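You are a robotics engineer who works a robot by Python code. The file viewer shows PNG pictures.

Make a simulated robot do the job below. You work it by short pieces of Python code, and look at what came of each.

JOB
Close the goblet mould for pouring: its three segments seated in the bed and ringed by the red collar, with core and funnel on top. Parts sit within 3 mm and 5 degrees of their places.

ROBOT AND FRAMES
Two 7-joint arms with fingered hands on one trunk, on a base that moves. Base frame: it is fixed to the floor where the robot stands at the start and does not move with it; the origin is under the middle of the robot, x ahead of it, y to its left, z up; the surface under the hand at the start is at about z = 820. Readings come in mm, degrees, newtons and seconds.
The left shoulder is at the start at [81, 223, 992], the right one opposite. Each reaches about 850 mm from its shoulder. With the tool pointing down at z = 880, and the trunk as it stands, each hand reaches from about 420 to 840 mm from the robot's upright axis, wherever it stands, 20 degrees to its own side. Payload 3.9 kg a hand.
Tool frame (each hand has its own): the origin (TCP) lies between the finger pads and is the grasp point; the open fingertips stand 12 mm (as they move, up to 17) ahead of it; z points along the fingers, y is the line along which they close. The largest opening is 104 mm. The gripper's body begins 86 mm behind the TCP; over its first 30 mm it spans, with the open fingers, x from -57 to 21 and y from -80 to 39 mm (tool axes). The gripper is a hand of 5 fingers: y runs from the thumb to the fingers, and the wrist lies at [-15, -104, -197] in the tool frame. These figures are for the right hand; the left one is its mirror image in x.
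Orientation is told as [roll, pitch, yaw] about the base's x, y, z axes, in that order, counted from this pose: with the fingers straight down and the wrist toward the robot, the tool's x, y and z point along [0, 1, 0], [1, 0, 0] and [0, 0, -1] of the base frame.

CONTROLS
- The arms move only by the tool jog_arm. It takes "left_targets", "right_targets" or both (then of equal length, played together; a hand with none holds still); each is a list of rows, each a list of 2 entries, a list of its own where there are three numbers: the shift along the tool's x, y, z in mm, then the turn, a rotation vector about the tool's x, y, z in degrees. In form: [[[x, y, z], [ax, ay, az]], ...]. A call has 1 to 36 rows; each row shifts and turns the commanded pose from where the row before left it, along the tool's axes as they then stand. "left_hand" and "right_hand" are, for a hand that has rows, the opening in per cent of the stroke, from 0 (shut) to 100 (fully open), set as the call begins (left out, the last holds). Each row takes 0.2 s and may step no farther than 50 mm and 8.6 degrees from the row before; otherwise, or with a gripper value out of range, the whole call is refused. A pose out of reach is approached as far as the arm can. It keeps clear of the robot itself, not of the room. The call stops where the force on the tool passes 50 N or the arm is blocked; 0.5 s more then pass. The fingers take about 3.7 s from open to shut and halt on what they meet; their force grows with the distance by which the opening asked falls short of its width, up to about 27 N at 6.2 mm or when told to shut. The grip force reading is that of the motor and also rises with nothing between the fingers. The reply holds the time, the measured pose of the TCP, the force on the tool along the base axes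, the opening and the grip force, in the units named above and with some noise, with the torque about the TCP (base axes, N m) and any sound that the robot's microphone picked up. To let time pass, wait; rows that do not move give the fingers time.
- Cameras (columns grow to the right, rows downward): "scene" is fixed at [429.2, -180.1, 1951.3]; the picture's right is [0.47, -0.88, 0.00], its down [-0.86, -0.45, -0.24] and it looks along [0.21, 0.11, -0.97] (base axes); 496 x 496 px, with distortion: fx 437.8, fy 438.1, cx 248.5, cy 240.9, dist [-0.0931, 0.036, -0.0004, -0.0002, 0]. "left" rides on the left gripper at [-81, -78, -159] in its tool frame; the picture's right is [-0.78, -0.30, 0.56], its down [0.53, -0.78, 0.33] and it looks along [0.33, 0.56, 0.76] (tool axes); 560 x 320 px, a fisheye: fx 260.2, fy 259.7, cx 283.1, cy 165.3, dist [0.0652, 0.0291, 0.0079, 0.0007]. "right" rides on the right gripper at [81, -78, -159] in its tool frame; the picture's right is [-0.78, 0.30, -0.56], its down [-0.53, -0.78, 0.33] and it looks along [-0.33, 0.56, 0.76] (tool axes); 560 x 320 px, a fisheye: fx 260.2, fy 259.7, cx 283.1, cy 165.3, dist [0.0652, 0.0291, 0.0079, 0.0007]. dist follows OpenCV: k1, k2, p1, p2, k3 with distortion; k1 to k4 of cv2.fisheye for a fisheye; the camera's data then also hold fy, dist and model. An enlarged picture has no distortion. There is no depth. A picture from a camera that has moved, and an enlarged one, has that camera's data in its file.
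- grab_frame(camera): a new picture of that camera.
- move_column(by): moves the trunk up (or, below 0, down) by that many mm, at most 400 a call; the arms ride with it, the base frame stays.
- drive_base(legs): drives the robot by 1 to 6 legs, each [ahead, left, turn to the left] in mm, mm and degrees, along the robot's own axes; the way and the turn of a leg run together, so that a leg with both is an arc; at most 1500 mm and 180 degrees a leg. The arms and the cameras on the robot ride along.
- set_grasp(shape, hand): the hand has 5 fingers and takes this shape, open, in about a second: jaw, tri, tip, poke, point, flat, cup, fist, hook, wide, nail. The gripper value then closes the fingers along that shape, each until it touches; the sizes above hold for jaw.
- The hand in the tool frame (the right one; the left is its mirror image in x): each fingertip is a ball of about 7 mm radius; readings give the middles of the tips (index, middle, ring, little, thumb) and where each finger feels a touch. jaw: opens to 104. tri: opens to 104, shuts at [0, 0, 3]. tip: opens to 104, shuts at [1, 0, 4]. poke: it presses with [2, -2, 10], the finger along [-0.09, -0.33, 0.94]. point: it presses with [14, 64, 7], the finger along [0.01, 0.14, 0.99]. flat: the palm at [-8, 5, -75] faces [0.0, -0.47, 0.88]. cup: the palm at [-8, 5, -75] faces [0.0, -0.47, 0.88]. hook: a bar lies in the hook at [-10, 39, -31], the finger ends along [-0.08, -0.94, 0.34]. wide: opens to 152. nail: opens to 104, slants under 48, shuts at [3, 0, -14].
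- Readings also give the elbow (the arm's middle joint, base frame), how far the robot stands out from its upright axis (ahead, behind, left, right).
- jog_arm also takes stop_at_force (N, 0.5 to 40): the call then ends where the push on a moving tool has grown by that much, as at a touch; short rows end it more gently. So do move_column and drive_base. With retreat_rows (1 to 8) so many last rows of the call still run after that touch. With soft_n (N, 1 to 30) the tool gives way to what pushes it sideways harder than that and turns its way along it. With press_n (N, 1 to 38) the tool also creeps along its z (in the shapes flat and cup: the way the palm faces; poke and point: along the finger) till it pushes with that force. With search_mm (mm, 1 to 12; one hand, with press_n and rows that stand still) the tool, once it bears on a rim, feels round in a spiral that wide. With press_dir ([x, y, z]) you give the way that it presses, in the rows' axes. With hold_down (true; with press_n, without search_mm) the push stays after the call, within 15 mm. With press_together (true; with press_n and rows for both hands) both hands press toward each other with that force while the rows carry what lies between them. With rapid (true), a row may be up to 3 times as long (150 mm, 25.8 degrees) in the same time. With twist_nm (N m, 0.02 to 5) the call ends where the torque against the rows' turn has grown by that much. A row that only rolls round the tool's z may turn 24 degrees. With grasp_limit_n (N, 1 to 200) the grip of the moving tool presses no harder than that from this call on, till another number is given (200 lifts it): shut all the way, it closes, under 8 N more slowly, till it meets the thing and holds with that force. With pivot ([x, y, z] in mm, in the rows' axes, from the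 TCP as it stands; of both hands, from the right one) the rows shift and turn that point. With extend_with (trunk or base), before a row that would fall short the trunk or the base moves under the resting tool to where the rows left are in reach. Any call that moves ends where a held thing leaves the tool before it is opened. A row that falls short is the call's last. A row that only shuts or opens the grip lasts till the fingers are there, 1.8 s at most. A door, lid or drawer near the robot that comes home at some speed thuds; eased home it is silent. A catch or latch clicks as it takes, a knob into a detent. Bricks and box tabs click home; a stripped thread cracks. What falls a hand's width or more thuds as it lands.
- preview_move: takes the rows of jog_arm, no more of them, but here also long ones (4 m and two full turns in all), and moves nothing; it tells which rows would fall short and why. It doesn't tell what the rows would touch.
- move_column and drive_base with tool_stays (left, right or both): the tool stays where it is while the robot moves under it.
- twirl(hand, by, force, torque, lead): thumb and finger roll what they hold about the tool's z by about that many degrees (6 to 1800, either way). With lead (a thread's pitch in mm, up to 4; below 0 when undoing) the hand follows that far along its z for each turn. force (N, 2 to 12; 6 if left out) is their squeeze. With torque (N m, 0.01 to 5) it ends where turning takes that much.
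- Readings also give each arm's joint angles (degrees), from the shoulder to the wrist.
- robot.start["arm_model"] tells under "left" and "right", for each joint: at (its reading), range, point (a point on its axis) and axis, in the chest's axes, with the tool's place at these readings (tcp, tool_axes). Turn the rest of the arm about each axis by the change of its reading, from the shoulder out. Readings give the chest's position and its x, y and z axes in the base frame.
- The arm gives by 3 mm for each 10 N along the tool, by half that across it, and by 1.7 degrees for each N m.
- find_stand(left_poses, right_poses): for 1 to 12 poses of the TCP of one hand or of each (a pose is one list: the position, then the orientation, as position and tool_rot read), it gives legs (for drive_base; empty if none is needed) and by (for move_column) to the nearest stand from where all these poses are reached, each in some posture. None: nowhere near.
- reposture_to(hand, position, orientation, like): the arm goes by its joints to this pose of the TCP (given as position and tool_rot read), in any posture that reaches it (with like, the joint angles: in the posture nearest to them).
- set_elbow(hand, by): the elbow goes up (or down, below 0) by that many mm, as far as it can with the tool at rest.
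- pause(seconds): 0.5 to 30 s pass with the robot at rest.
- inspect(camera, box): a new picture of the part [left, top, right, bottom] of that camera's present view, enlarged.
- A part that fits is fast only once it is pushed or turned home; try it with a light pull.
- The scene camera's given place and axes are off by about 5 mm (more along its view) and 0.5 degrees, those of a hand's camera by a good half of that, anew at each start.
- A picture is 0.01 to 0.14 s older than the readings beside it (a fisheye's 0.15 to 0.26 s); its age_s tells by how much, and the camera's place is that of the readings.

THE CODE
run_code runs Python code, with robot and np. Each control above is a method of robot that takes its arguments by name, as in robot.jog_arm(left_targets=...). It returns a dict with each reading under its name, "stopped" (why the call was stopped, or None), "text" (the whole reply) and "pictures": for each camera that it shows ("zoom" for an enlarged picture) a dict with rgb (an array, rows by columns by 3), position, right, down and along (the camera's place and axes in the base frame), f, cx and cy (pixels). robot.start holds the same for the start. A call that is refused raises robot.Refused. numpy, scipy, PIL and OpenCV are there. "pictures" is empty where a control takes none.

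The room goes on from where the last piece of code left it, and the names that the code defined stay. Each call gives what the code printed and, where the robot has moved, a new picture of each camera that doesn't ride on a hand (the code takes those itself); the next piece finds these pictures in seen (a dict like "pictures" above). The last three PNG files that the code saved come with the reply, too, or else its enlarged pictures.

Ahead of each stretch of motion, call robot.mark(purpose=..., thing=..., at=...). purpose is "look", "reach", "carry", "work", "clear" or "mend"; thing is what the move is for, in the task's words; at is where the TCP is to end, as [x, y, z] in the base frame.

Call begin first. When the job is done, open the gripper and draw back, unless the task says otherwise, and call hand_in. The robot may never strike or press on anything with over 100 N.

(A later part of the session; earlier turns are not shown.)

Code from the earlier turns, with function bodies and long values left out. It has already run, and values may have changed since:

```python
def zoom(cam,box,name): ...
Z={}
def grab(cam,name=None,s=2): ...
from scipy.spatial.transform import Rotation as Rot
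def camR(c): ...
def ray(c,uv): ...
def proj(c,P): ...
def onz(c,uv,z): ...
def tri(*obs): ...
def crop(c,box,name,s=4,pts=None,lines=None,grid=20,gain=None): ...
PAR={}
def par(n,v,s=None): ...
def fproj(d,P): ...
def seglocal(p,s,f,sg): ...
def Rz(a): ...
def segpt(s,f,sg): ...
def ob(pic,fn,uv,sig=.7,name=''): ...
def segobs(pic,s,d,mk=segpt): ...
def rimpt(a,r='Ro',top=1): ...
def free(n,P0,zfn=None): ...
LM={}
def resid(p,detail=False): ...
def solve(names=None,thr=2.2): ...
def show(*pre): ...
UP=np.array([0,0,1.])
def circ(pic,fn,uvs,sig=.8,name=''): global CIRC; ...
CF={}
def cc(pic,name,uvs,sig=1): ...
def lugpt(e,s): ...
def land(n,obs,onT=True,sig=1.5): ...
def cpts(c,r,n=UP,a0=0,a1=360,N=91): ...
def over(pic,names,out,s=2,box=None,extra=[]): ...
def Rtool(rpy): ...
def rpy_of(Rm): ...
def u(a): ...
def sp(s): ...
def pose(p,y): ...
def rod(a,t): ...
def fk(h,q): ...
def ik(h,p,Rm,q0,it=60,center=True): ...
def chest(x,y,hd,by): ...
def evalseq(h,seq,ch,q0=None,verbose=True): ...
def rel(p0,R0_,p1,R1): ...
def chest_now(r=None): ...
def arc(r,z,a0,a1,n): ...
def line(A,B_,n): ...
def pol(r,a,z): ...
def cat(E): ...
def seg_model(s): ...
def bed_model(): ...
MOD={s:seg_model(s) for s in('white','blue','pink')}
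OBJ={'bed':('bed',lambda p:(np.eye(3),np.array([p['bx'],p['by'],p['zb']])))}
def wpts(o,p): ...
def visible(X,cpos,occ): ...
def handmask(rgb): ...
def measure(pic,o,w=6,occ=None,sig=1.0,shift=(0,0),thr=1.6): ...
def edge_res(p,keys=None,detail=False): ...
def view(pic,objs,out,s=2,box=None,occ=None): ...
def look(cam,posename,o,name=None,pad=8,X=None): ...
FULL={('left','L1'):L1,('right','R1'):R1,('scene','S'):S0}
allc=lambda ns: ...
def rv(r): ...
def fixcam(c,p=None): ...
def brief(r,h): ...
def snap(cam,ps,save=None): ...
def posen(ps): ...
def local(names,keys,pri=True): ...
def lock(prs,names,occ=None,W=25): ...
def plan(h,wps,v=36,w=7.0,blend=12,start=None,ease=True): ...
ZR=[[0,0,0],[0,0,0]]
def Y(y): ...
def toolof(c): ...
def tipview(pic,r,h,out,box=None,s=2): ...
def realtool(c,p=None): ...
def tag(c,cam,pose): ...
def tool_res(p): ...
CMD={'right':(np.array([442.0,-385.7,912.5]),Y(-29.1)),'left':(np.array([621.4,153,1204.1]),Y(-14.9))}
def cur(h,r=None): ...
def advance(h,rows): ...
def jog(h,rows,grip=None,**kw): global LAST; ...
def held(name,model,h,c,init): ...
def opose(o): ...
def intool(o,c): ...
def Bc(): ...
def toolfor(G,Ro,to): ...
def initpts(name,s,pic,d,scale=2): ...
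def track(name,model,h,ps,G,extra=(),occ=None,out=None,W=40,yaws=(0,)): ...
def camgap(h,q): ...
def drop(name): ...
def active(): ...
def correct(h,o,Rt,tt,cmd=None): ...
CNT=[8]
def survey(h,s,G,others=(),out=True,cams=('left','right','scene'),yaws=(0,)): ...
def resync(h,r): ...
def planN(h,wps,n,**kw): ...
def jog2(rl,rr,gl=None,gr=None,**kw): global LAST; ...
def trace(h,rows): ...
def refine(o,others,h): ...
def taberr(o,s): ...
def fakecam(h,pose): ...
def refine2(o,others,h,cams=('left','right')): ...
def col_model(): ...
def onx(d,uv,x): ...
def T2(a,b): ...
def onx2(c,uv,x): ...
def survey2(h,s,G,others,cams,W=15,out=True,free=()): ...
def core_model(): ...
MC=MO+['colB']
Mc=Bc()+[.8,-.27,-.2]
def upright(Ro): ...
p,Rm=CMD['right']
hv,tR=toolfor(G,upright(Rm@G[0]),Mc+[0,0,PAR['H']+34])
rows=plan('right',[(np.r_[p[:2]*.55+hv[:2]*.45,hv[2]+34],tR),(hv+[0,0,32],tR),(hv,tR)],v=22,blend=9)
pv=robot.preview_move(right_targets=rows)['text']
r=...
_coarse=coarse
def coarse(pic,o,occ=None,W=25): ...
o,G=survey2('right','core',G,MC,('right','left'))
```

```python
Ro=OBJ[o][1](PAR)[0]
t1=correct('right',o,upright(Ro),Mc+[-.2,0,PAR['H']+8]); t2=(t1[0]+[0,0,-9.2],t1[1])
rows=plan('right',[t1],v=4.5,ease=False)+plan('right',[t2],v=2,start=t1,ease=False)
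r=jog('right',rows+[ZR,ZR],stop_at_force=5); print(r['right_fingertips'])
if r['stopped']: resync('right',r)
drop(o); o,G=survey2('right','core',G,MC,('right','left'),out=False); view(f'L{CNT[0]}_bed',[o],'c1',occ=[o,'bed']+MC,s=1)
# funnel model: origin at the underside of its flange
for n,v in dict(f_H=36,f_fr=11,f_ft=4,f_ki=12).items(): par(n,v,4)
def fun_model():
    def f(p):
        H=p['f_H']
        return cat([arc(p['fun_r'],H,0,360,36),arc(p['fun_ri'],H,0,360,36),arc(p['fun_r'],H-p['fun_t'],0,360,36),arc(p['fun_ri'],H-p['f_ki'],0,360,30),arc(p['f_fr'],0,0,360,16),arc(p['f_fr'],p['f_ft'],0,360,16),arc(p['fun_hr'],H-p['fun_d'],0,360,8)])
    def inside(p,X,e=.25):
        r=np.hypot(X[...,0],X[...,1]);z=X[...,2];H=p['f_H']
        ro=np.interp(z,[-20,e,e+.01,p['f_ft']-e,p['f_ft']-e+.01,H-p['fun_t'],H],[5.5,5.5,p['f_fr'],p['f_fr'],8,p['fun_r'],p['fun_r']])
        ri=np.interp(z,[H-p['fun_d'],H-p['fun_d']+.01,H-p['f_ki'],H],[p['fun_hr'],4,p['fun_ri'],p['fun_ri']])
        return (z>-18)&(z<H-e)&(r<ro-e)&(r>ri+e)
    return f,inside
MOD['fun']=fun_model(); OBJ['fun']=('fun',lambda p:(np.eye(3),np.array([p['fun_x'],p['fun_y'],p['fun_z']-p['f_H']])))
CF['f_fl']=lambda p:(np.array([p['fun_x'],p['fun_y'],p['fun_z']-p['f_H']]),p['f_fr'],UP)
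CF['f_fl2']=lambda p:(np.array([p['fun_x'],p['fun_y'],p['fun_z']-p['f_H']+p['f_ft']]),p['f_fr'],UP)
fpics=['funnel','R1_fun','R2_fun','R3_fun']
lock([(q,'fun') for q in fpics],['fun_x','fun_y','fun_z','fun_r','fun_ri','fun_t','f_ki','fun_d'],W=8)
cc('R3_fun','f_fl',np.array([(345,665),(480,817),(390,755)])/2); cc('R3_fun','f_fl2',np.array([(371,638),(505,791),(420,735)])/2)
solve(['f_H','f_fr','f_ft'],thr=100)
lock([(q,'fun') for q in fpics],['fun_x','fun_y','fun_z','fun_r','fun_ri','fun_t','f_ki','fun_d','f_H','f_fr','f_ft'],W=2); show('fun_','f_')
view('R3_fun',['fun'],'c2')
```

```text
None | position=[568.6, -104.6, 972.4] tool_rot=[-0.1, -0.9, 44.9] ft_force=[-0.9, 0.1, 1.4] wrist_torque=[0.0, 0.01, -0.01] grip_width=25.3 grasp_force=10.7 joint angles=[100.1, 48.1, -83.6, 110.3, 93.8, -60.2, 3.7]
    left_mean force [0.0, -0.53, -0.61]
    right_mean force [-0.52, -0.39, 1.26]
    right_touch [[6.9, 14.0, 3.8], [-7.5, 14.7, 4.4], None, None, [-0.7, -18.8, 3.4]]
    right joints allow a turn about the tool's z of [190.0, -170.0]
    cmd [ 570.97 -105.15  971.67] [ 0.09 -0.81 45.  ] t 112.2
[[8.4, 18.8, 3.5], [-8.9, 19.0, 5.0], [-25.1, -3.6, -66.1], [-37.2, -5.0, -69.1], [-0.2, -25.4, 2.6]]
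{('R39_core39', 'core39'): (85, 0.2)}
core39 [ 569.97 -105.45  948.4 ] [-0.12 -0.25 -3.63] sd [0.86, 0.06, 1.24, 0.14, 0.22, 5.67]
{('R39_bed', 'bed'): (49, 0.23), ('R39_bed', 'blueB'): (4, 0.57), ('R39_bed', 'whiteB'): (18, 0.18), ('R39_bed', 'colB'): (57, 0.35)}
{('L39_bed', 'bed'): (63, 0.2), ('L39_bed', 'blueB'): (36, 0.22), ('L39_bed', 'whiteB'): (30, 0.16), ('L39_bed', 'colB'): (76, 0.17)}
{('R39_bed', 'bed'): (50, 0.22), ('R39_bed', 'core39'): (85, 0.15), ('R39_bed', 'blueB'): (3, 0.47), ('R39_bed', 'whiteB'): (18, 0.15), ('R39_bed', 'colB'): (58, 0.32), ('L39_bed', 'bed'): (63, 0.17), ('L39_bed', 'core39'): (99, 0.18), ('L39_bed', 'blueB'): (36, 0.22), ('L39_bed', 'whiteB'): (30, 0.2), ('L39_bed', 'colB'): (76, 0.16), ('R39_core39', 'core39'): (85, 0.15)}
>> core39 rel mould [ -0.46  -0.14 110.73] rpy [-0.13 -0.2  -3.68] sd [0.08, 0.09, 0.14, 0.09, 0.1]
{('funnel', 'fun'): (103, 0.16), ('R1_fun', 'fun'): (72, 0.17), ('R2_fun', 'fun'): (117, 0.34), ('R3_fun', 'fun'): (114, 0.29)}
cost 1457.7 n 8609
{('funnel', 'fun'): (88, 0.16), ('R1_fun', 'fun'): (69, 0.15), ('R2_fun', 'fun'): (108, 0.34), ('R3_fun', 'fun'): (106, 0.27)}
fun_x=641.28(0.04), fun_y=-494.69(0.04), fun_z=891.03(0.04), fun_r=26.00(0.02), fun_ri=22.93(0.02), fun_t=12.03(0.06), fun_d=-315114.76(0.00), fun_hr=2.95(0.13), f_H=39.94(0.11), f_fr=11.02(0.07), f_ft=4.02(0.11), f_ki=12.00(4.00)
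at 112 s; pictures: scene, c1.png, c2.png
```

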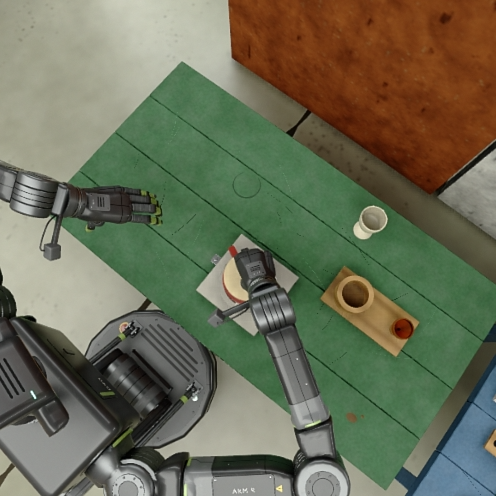

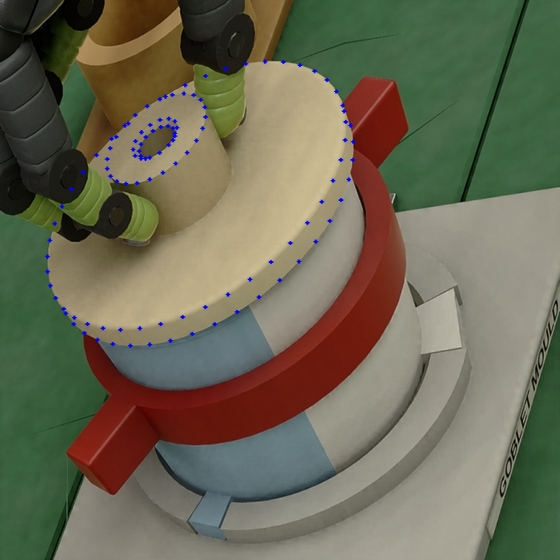

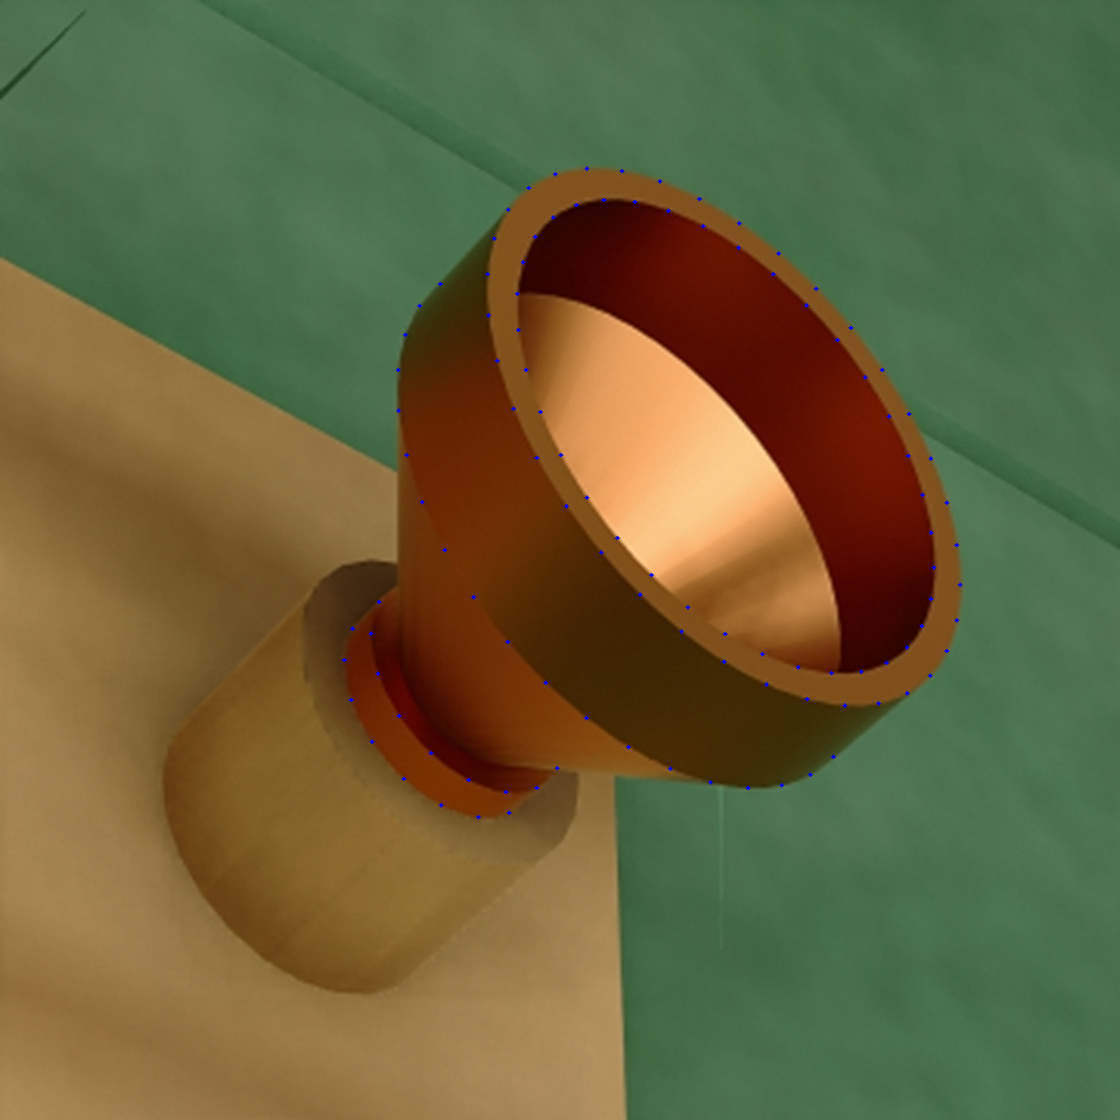

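```python
PAR['fun_d']=36; PAR['f_ki']=12
held('coreB','core','right',None,OBJ[o][1](PAR)); drop(o)
robot.mark(purpose='clear',thing='core',at=[571,-105,1015])
r=jog('right',[ZR],grip=50)
fc=np.array([PAR['fun_x'],PAR['fun_y'],PAR['fun_z']]); gf=fc+[0,0,-2.3]+1.5*u(10)
p,Rm=CMD['right']
rows=plan('right',[(p+[0,0,48],Rm),([590,-200,1005],Y(36)),(gf+[0,0,52],Y(10)),(gf,Y(10))],v=26,blend=12)
pv=robot.preview_move(right_targets=rows)['text']; print(len(rows),pv); trace('right',rows)
if pv.startswith('every'):
    robot.mark(purpose='reach',thing='funnel',at=[float(x) for x in gf])
    r=jog('right',rows+[ZR],grip=72); print(r['right_fingertips'])
    CNT[0]=40; snap('right','R40'); pic=look('right','R40','fun',pad=25); lock([(pic,'fun')],posen('R40')); G=intool('fun',Z[pic]); print(G[1]); view(pic,['fun'],'c1')
```

```text
None | position=[570.6, -106.0, 973.3] tool_rot=[0.0, -0.8, 44.9] ft_force=[0.6, 0.1, -0.1] wrist_torque=[0.03, 0.02, 0.03] grip_width=51.9 grasp_force=0.1 joint angles=[100.2, 48.0, -83.5, 110.3, 93.9, -60.4, 3.6]
    left_mean force [0.07, 0.2, 0.08]
    right_mean force [-0.25, -0.08, -0.42]
    right joints allow a turn about the tool's z of [190.0, -170.0]
    cmd [ 570.97 -105.15  971.67] [ 0.09 -0.81 45.  ] t 114.8
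22 every row is in reach
right fingertips at the last pose, as now bent (base frame): [[672.0, -481.0, 886.0], [675.0, -497.0, 886.0], [638.0, -521.0, 946.0], [640.0, -533.0, 952.0], [608.0, -501.0, 887.0]]
[ 571.  -105.2  981.6] [ 0.1 -0.8 45. ]
[ 571.  -105.4  999.9] [ 0.1 -0.8 45. ]
[ 572.5 -112.8 1015.9] [ 0.1 -0.8 44.5]
[ 576.8 -134.4 1015.1] [ 0.1 -0.6 42.2]
[ 581.7 -158.5 1011.4] [ 0.1 -0.4 39.9]
[ 586.5 -182.5 1007.7] [ 0.  -0.1 37.7]
[ 591.1 -206.5 1003.4] [ 0.   0.  35.4]
[ 595.4 -230.4  998.4] [ 0.   0.  33.3]
[ 599.7 -254.3  993.1] [ 0.   0.  31.2]
[ 604.  -278.2  987.9] [ 0.   0.  29.1]
[ 608.3 -302.1  982.7] [ 0.  0. 27.]
[ 612.6 -325.9  977.5] [ 0.   0.  24.9]
[ 616.8 -349.8  972.3] [ 0.   0.  22.8]
[ 621.1 -373.7  967.1] [ 0.   0.  20.7]
[ 625.4 -397.6  961.9] [ 0.   0.  18.6]
[ 629.7 -421.5  956.7] [ 0.   0.  16.4]
[ 634.  -445.4  951.4] [ 0.   0.  14.3]
[ 638.2 -469.2  946.2] [ 0.   0.  12.2]
[ 641.8 -489.1  937.7] [ 0.   0.  10.1]
[ 642.7 -494.3  917.2] [ 0.  0. 10.]
[ 642.8 -494.4  898.7] [ 0.  0. 10.]
[ 642.8 -494.4  888.7] [ 0.  0. 10.]
None | position=[641.7, -493.9, 889.3] tool_rot=[-0.2, 0.3, 9.7] ft_force=[-0.7, 0.7, -0.5] wrist_torque=[-0.01, 0.0, -0.02] grip_width=74.7 grasp_force=0.0 joint angles=[89.3, 54.1, -80.2, 52.0, 102.5, -58.7, -32.1]
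    right joints allow a turn about the tool's z of [130.0, -20.0]
    cmd [ 642.76 -494.43  888.73] [ 0.  0. 10.] t 119.7
[[8.7, 44.3, 3.5], [-7.7, 44.0, 4.0], [-24.6, -6.9, -56.0], [-36.5, -7.8, -62.4], [-0.4, -45.4, 2.8]]
{('R40_fun', 'fun'): (100, 0.12)}
[ 0.4   0.77 42.63]
at 120 s; pictures: scene, c1.png
```

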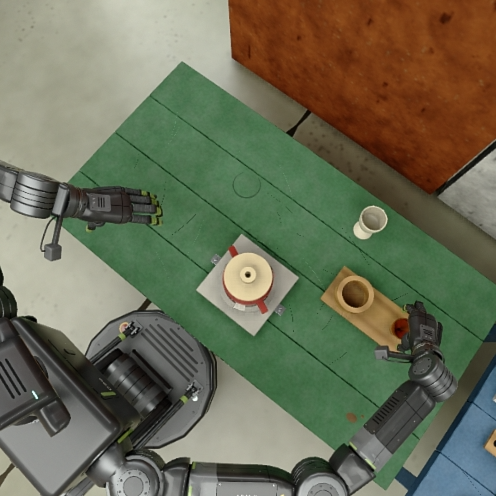

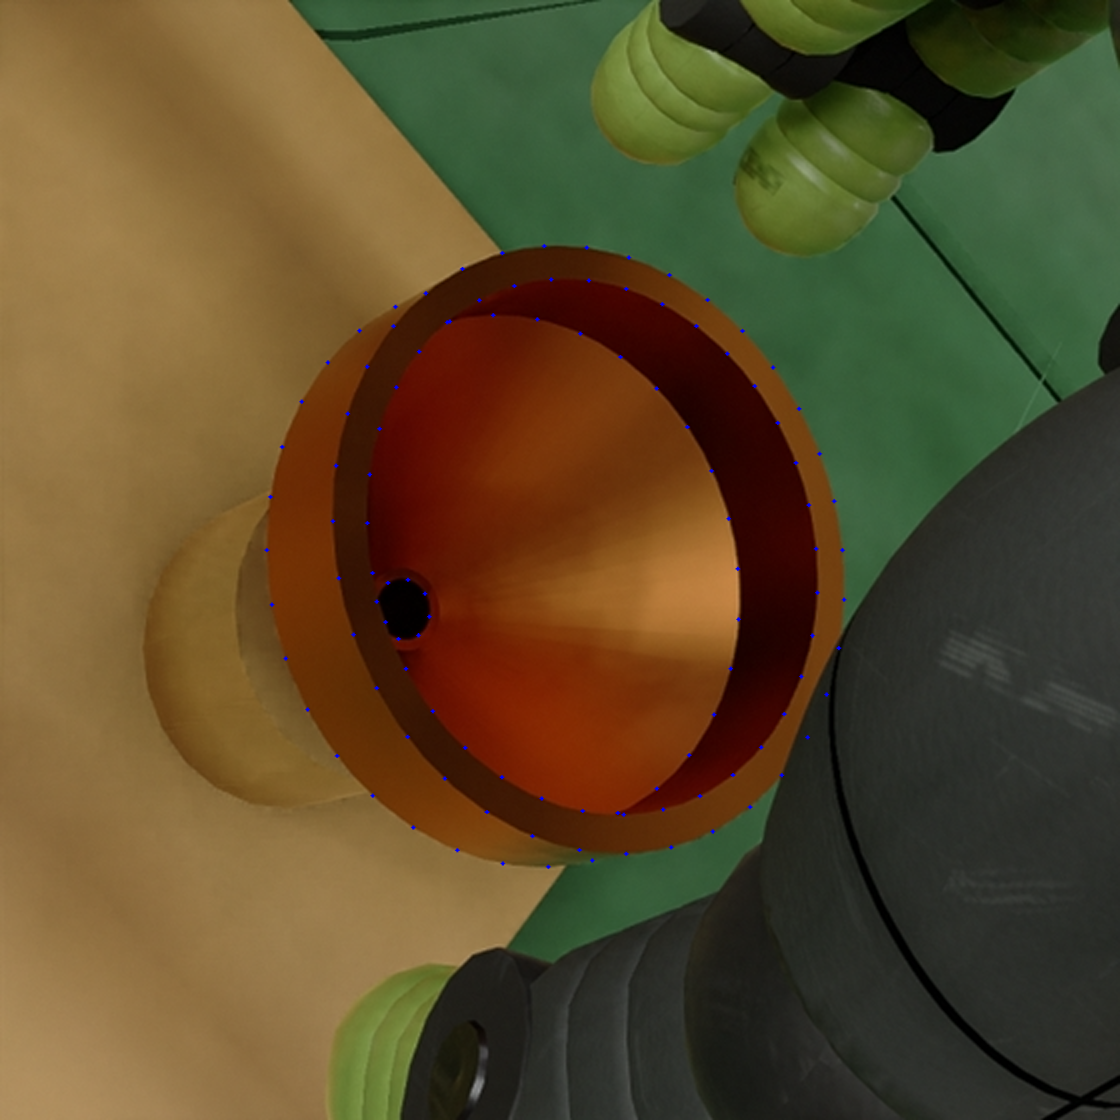

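```python
show('R40'); print(toolof(FULL[('right','R40')])[0],realtool(FULL[('right','R40')])[0],FULL[('right','R40')]['age_s'])
snap('right','R41','c1'); print(toolof(FULL[('right','R41')])[0],FULL[('right','R41')]['age_s'])
pic=look('right','R41','fun',pad=25); lock([(pic,'fun')],posen('R41')); print(intool('fun',Z[pic])[1]); show('R41')
CF['holdtop']=lambda p:(np.array([p['core_x'],p['core_y'],p['core_z']-10]),p['hold_r'],UP)
pic2=look('right','R41','hold',X=allc(['holder','holdtop']),pad=20)
over(pic2,['holder','holdtop'],'c2',extra=[np.array([LM['bd0'](PAR),LM['bd1'](PAR)])]); over(pic,['fh','fun_o'],'c3',s=1)
```

```text
R40_t0=1.03(0.31), R40_r0=0.02(0.09), R40_t1=-1.17(0.33), R40_r1=0.02(0.09), R40_t2=-2.97(0.17), R40_r2=0.00(0.10)
[ 641.11 -495.77  890.46] [ 640.64 -495.01  893.73] 0.212
[ 641.11 -495.77  890.46] 0.212
{('R41_fun', 'fun'): (100, 0.12)}
[ 0.4   0.77 42.63]
R41_t0=1.02(0.31), R41_r0=0.03(0.09), R41_t1=-1.17(0.33), R41_r1=0.02(0.09), R41_t2=-2.97(0.17), R41_r2=0.00(0.10)
at 120 s; pictures: c1.png, c2.png, c3.png
```

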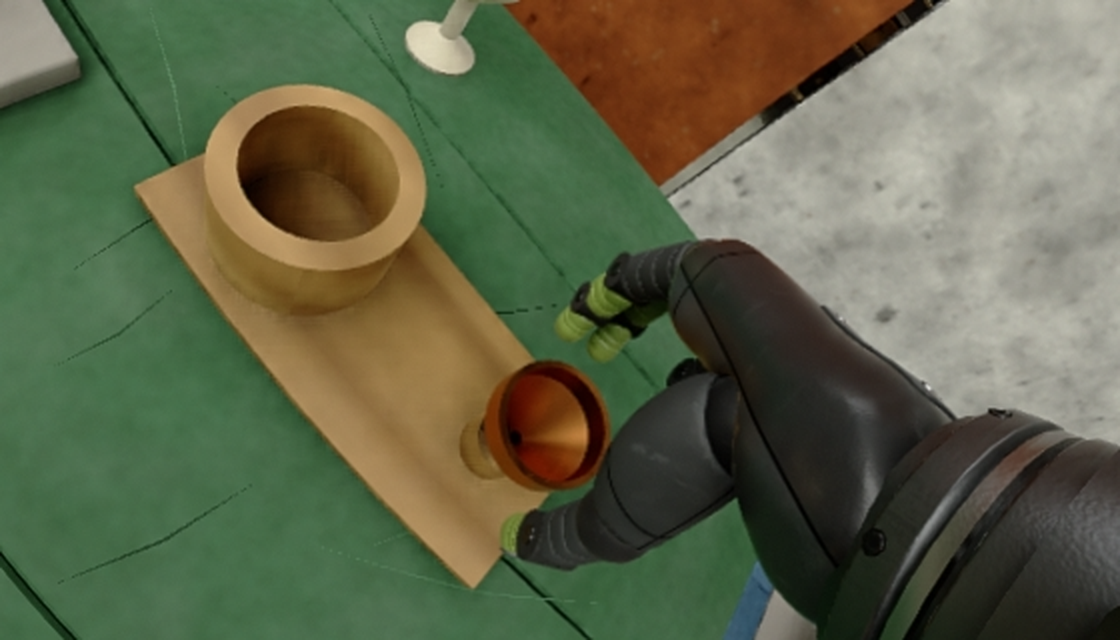

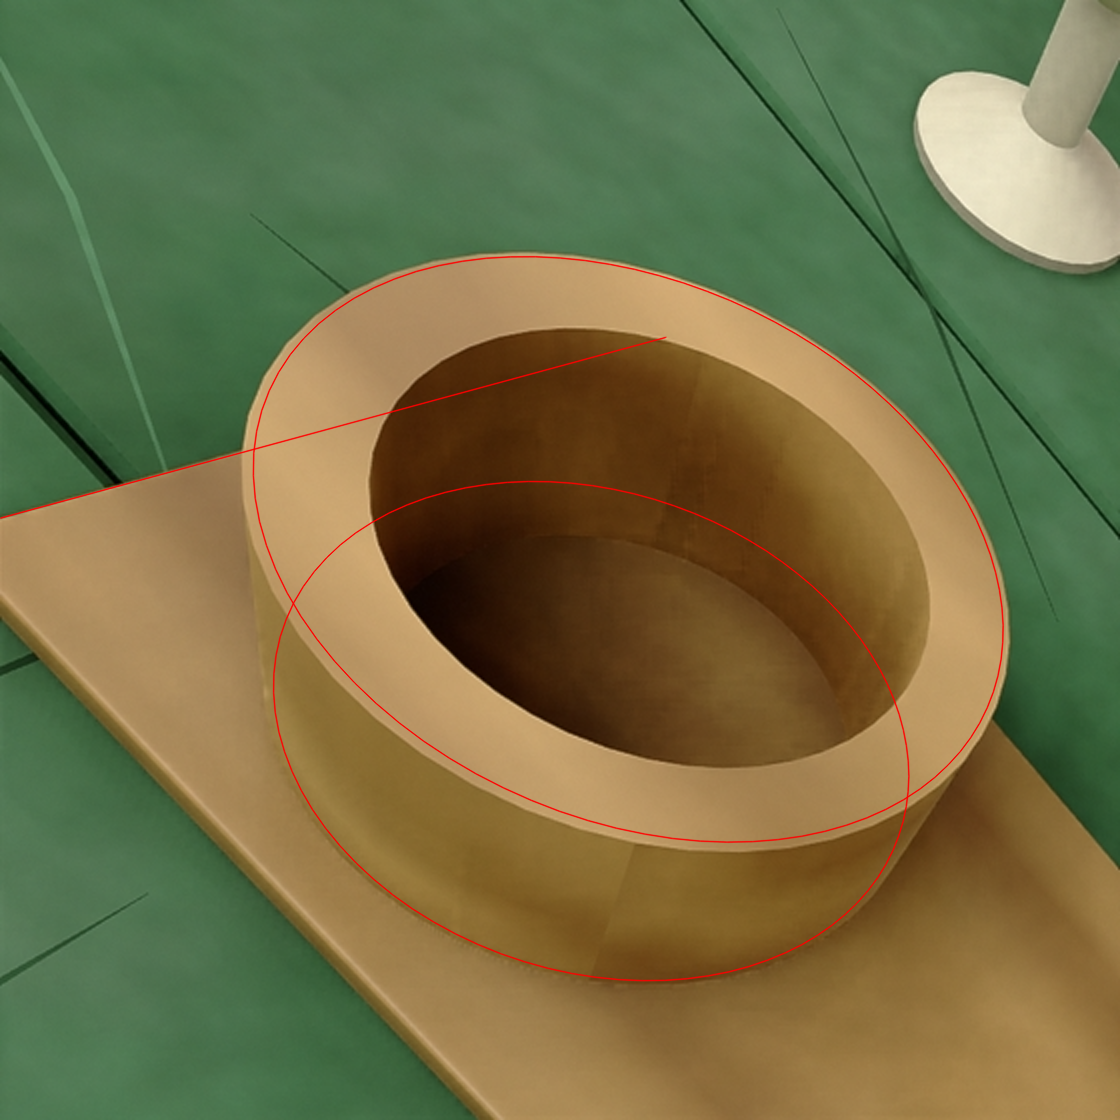

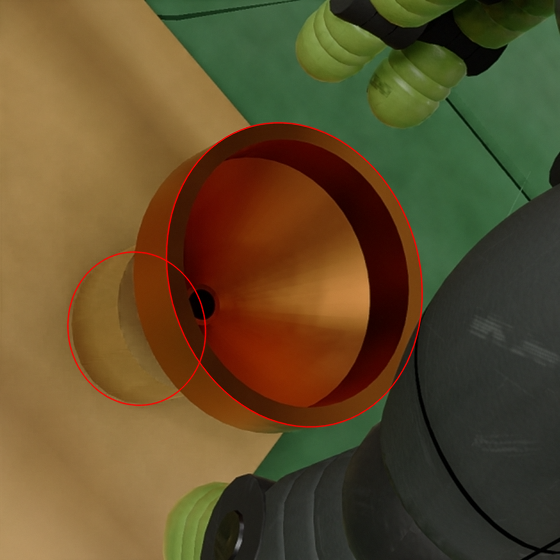

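```python
r=jog('right',[ZR],grip=58,grasp_limit_n=8); print(r['right_fingertips'])
CNT[0]=42; snap('right','R42'); pic=look('right','R42','fun',pad=25); lock([(pic,'fun')],posen('R42')); G=intool('fun',Z[pic]); print(G[1]); view(pic,['fun'],'c1',s=1)
snap('left','L42'); MK=MC+['coreB']; occ=['bed']+MK; X=np.concatenate([wpts(q,PAR)[0] for q in occ])
pl=look('left','L42','bed',X=X); ps_=look('scene','S','bed',name='S42',X=X)
lock([(pl,q) for q in occ],posen('L42'),occ)
lock([(a,b) for a in(pl,ps_) for b in occ],posen('L42')+[f'coreB_{n}' for n in('p0','p1','p2','w0','w1')],occ,W=4)
print('core',opose('coreB')[0]-Mc,opose('coreB')[1]); view(ps_,['coreB'],'c2',s=1,occ=occ)
```

```text
None | position=[641.4, -494.0, 889.6] tool_rot=[-0.2, 0.3, 9.6] ft_force=[0.6, 0.5, -0.6] wrist_torque=[-0.01, -0.01, -0.01] grip_width=60.6 grasp_force=0.0 joint angles=[89.3, 54.2, -80.2, 52.1, 102.5, -58.7, -32.0]
    left_mean force [0.01, -0.1, 0.08]
    right_mean force [-0.12, -0.04, 0.07]
    right joints allow a turn about the tool's z of [130.0, -20.0]
    cmd [ 642.76 -494.43  888.73] [ 0.  0. 10.] t 121.0
[[9.1, 37.3, 4.2], [-9.2, 36.4, 4.1], [-24.8, -7.3, -54.9], [-35.4, -8.4, -61.2], [0.0, -38.3, 3.6]]
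{('R42_fun', 'fun'): (91, 0.12)}
[ 0.26  0.51 39.15]
{('L42_bed', 'bed'): (66, 0.19), ('L42_bed', 'blueB'): (36, 0.25), ('L42_bed', 'whiteB'): (30, 0.29), ('L42_bed', 'colB'): (76, 0.43), ('L42_bed', 'coreB'): (112, 0.33)}
{('L42_bed', 'bed'): (66, 0.22), ('L42_bed', 'blueB'): (37, 0.19), ('L42_bed', 'whiteB'): (30, 0.23), ('L42_bed', 'colB'): (76, 0.19), ('L42_bed', 'coreB'): (112, 0.18), ('S42', 'bed'): (63, 0.42), ('S42', 'pinkB'): (7, 0.12), ('S42', 'blueB'): (5, 0.26), ('S42', 'whiteB'): (15, 0.24), ('S42', 'colB'): (60, 0.16), ('S42', 'coreB'): (120, 0.22)}
core [ -0.31  -0.95 110.63] [-0.17 -0.07 -3.68]
at 121 s; pictures: scene, c1.png, c2.png
```

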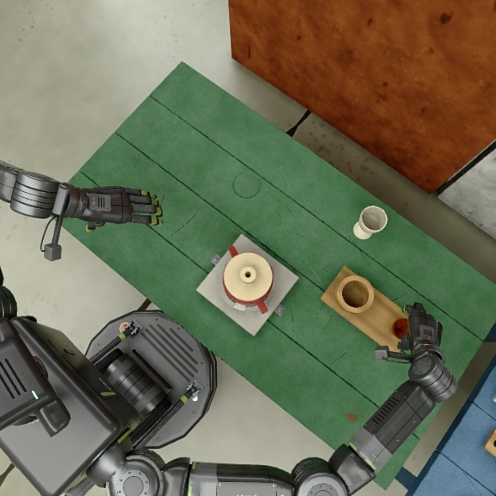

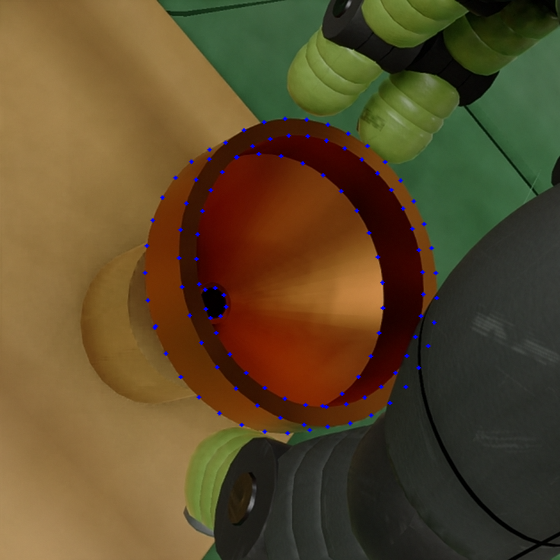

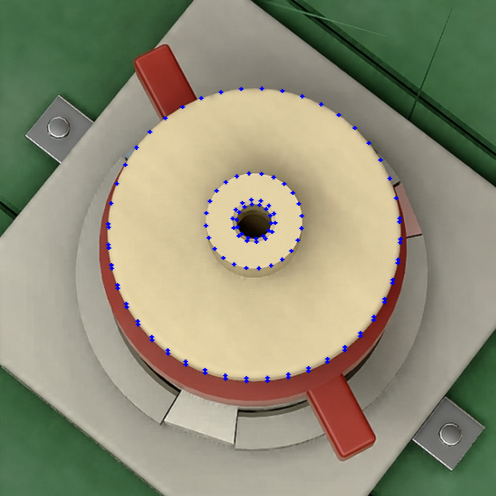

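```python
r=jog('right',[[[0,1.8,2.2],[0,0,0]]]+[ZR]*6,grip=0,grasp_limit_n=8); print(r['right_fingertips'])
Ro,to=OBJ['coreB'][1](PAR); HOLE=to+Ro@[0,0,10+PAR['knob_h']]; print(HOLE)
robot.mark(purpose='carry',thing='funnel',at=[float(x) for x in HOLE+[1,1,37]])
if sum(t is not None for t in r.get('right_touch',[]))>=3 and r['right_grasp_force']>4:
    p,Rm=CMD['right']
    r=jog('right',plan('right',[(p+[0,0,36],Rm)],v=8)); print(r['right_fingertips'])
    CNT[0]=43; snap('right','R43'); G=track('fun43','fun','right','R43',(G[0],np.array([0,-2,37.])),out='c1',W=30); print(G); drop('fun43')
```

```text
None | position=[643.2, -495.0, 886.6] tool_rot=[-0.2, 0.3, 9.7] ft_force=[0.6, 0.2, -0.6] wrist_torque=[-0.01, 0.01, -0.02] grip_width=45.0 grasp_force=7.9 joint angles=[89.0, 53.9, -80.2, 51.9, 102.5, -58.5, -32.1]
    left_mean force [-0.11, 0.06, -0.15]
    right_mean force [-0.08, -0.03, -0.15]
    right_touch [[7.4, 24.1, 4.4], [-8.6, 23.7, 3.1], None, None, [-0.5, -25.9, 2.7]]
    right joints allow a turn about the tool's z of [130.0, -20.0]
    cmd [ 644.53 -494.12  886.53] [ 0.  0. 10.] t 122.8
[[8.7, 28.6, 4.0], [-7.8, 29.2, 3.6], [-23.7, -7.7, -62.5], [-36.1, -7.1, -68.9], [0.5, -32.5, 2.5]]
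[ 569.43 -106.86  981.05]
None | position=[642.3, -495.2, 922.9] tool_rot=[-0.3, 0.3, 9.7] ft_force=[0.3, 0.2, -0.3] wrist_torque=[-0.04, -0.04, 0.01] grip_width=45.0 grasp_force=8.2 joint angles=[93.8, 54.0, -81.8, 51.8, 102.7, -61.8, -31.0]
    right_touch [[7.2, 23.6, 4.4], [-7.6, 23.4, 4.3], None, None, [-1.1, -26.1, 2.8]]
    right joints allow a turn about the tool's z of [130.0, -20.0]
    cmd [ 644.53 -494.12  922.53] [ 0.  0. 10.] t 124.7
[[8.7, 28.6, 4.0], [-7.8, 29.2, 3.6], [-24.9, -4.5, -65.2], [-37.1, -4.3, -68.9], [0.5, -32.5, 2.5]]
{('R43_fun43', 'fun43'): (82, 0.11)}
fun43 [ 640.66 -496.51  887.72] [ 0.28  0.99 -1.45] sd [0.28, 0.2, 0.6, 26.09, 7.96, 1512.48]
(array([[-0.19,  0.98, -0.01],
       [ 0.98,  0.19,  0.01],
       [ 0.02, -0.01, -1.  ]]), array([-0.04, -0.98, 36.08]))
at 125 s; pictures: scene, c1.png
```

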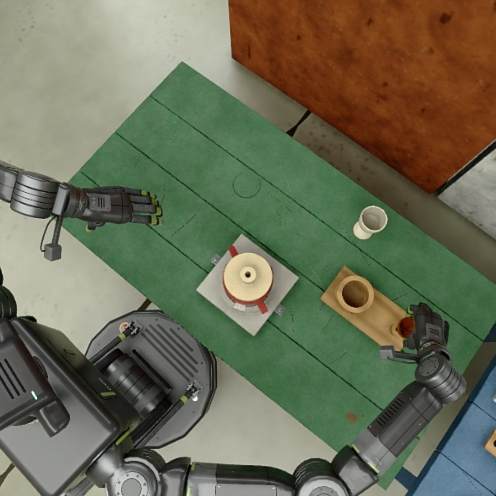

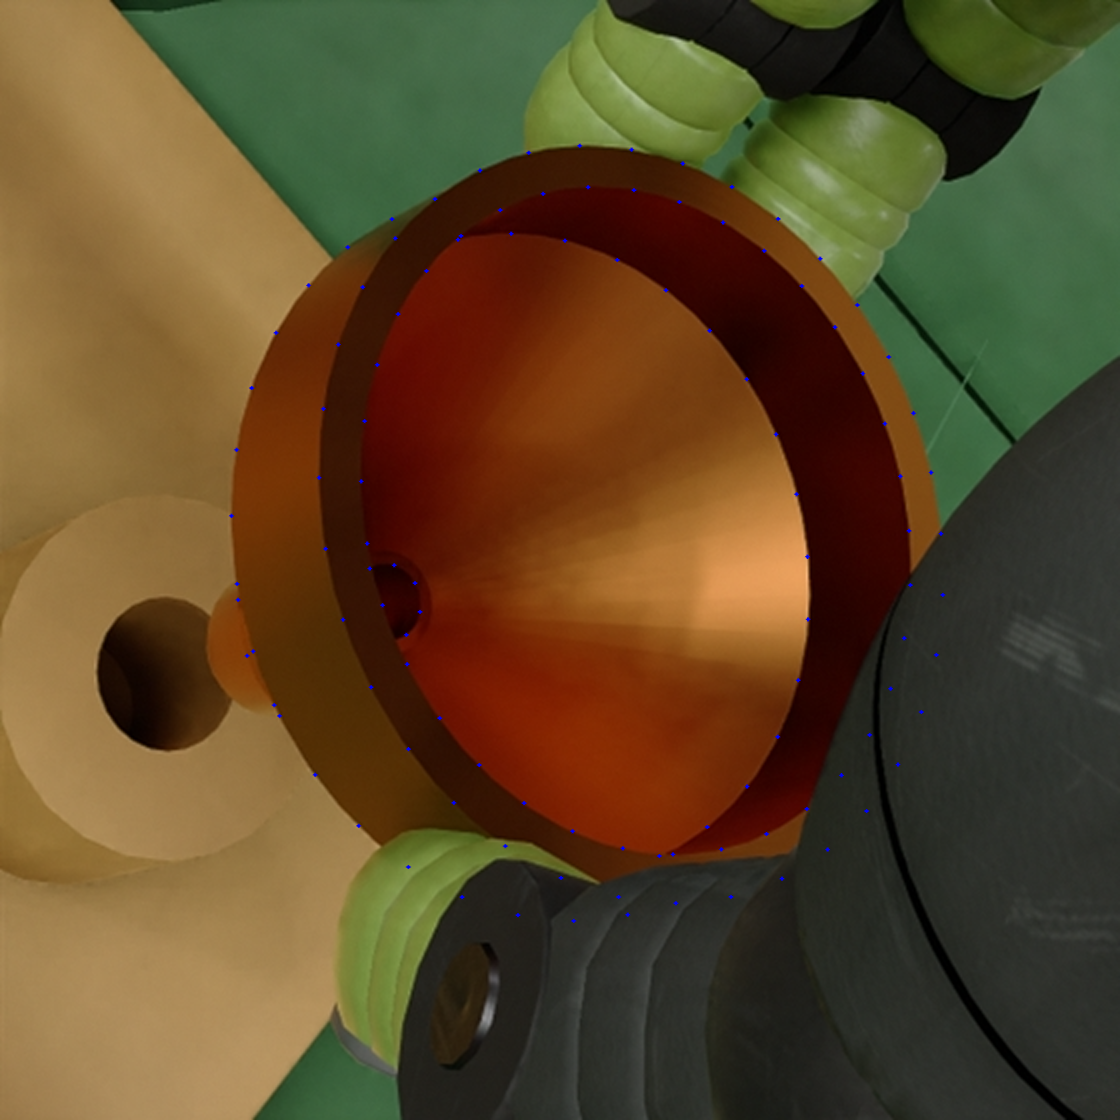

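```python
p,Rm=CMD['right']
hv,tR=toolfor(G,Rz(35)@upright(Rm@G[0]),HOLE+[0,0,28]); print(hv,rpy_of(tR))
rows=plan('right',[(np.r_[p[:2]*.33+hv[:2]*.67,hv[2]+16],Rz(-10)@tR),(hv+[0,-4,14],tR),(hv,tR)],v=24,blend=10)
pv=robot.preview_move(right_targets=rows)['text']; print(len(rows),pv)
if pv.startswith('every'):
    r=jog('right',rows+[ZR,ZR,ZR]); print(r['right_fingertips'])
    o,G=survey2('right','fun',G,MK,('right','left'),out=False)
    def closeups(o):
        k=CNT[0]; X=np.r_[wpts(o,PAR)[0],cpts(HOLE,19),cpts(HOLE-[0,0,10],19)]; occ=['bed',o]+MK
        pics=[look(c,f'{c[0].upper()}{k}','cu',X=X,pad=3) for c in('right','left')]
        prs=[(a,b) for a in pics for b in(o,'coreB')]+[(f'{c}{k}_bed',b) for c in'LR' for b in occ]
        lock(prs,[f'{o}_{n}' for n in('p0','p1','p2','w0','w1')]+posen(f'L{k}')+posen(f'R{k}')+['coreB_p0','coreB_p1'],occ,W=5)
        Ro,to=OBJ[o][1](PAR); Rc,tc=OBJ['coreB'][1](PAR); H_=tc+Rc@[0,0,10+PAR['knob_h']]
        print('flange-hole',to-H_,'tip(18)-hole',to+Ro@[0,0,-18]-H_,'axis',Ro[:,2]*57.3,'core',tc-Mc)
        for i,q in enumerate(pics): view(q,[o,'coreB'],f'c{i+1}',occ=occ)
        return H_
    HOLE=closeups(o)
```

```text
[ 569.39 -106.11 1045.14] [-0.83 -0.76 45.01]
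21 every row is in reach
right fingertips at the last pose, as now bent (base frame): [[582.0, -80.0, 1041.0], [595.0, -91.0, 1041.0], [581.0, -127.0, 1110.0], [590.0, -135.0, 1115.0], [546.0, -129.0, 1041.0]]
None | position=[568.4, -106.3, 1045.7] tool_rot=[-1.0, -0.4, 44.6] ft_force=[0.0, 0.0, -0.5] wrist_torque=[0.0, -0.01, 0.02] grip_width=42.8 grasp_force=7.7 joint angles=[106.9, 46.1, -78.6, 107.1, 99.8, -68.6, 4.1]
    left_mean force [0.19, 0.18, 0.12]
    right_mean force [0.04, 0.44, -0.32]
    right_touch [[7.3, 23.1, 4.1], [-8.8, 23.3, 4.2], None, None, [-1.2, -26.4, 2.7]]
    right joints allow a turn about the tool's z of [190.0, -160.0]
    cmd [ 569.39 -106.11 1045.14] [-0.83 -0.76 45.01] t 129.6
[[8.7, 28.6, 4.0], [-9.4, 28.7, 4.0], [-24.9, -4.5, -65.2], [-37.1, -4.3, -68.9], [-1.5, -31.3, 2.6]]
{('R44_fun44', 'fun44'): (79, 0.13)}
fun44 [ 568.78 -107.4  1008.79] [-2.54 -0.55 26.59] sd [1.39, 0.09, 2.25, 77.26, 96.43, 2712.44]
{('R44_bed', 'bed'): (48, 0.25), ('R44_bed', 'blueB'): (2, 0.6), ('R44_bed', 'whiteB'): (17, 0.15), ('R44_bed', 'colB'): (59, 0.26), ('R44_bed', 'coreB'): (83, 0.2)}
{('L44_bed', 'bed'): (64, 0.18), ('L44_bed', 'blueB'): (37, 0.15), ('L44_bed', 'whiteB'): (29, 0.16), ('L44_bed', 'colB'): (76, 0.2), ('L44_bed', 'coreB'): (110, 0.16)}
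{('R44_bed', 'bed'): (48, 0.24), ('R44_bed', 'fun44'): (73, 0.12), ('R44_bed', 'blueB'): (2, 1.79), ('R44_bed', 'whiteB'): (17, 0.32), ('R44_bed', 'colB'): (59, 0.24), ('R44_bed', 'coreB'): (81, 0.21), ('L44_bed', 'bed'): (63, 0.17), ('L44_bed', 'fun44'): (47, 0.17), ('L44_bed', 'blueB'): (37, 0.15), ('L44_bed', 'whiteB'): (29, 0.17), ('L44_bed', 'colB'): (76, 0.22), ('L44_bed', 'coreB'): (109, 0.16), ('R44_fun44', 'fun44'): (79, 0.13)}
>> fun44 rel mould [ -2.02  -1.32 172.81] rpy [-2.43 -0.64 26.57] sd [0.11, 0.09, 0.11, 0.09, 0.1]
{('R44_cu', 'fun44'): (80, 0.25), ('R44_cu', 'coreB'): (40, 0.28), ('L44_cu', 'fun44'): (49, 0.23), ('L44_cu', 'coreB'): (53, 0.43), ('L44_bed', 'bed'): (64, 0.18), ('L44_bed', 'fun44'): (48, 0.31), ('L44_bed', 'blueB'): (37, 0.17), ('L44_bed', 'whiteB'): (30, 0.23), ('L44_bed', 'colB'): (76, 0.2), ('L44_bed', 'coreB'): (109, 0.18), ('R44_bed', 'bed'): (48, 0.26), ('R44_bed', 'fun44'): (73, 0.18), ('R44_bed', 'blueB'): (2, 0.65), ('R44_bed', 'whiteB'): (17, 0.25), ('R44_bed', 'colB'): (60, 0.25), ('R44_bed', 'coreB'): (82, 0.15)}
flange-hole [-1.72 -0.32 28.48] tip(18)-hole [-1.22 -0.88 10.49] axis [-1.58  1.76 57.25] core [ -0.22  -0.96 110.63]
at 130 s; pictures: scene, c1.png, c2.png
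```

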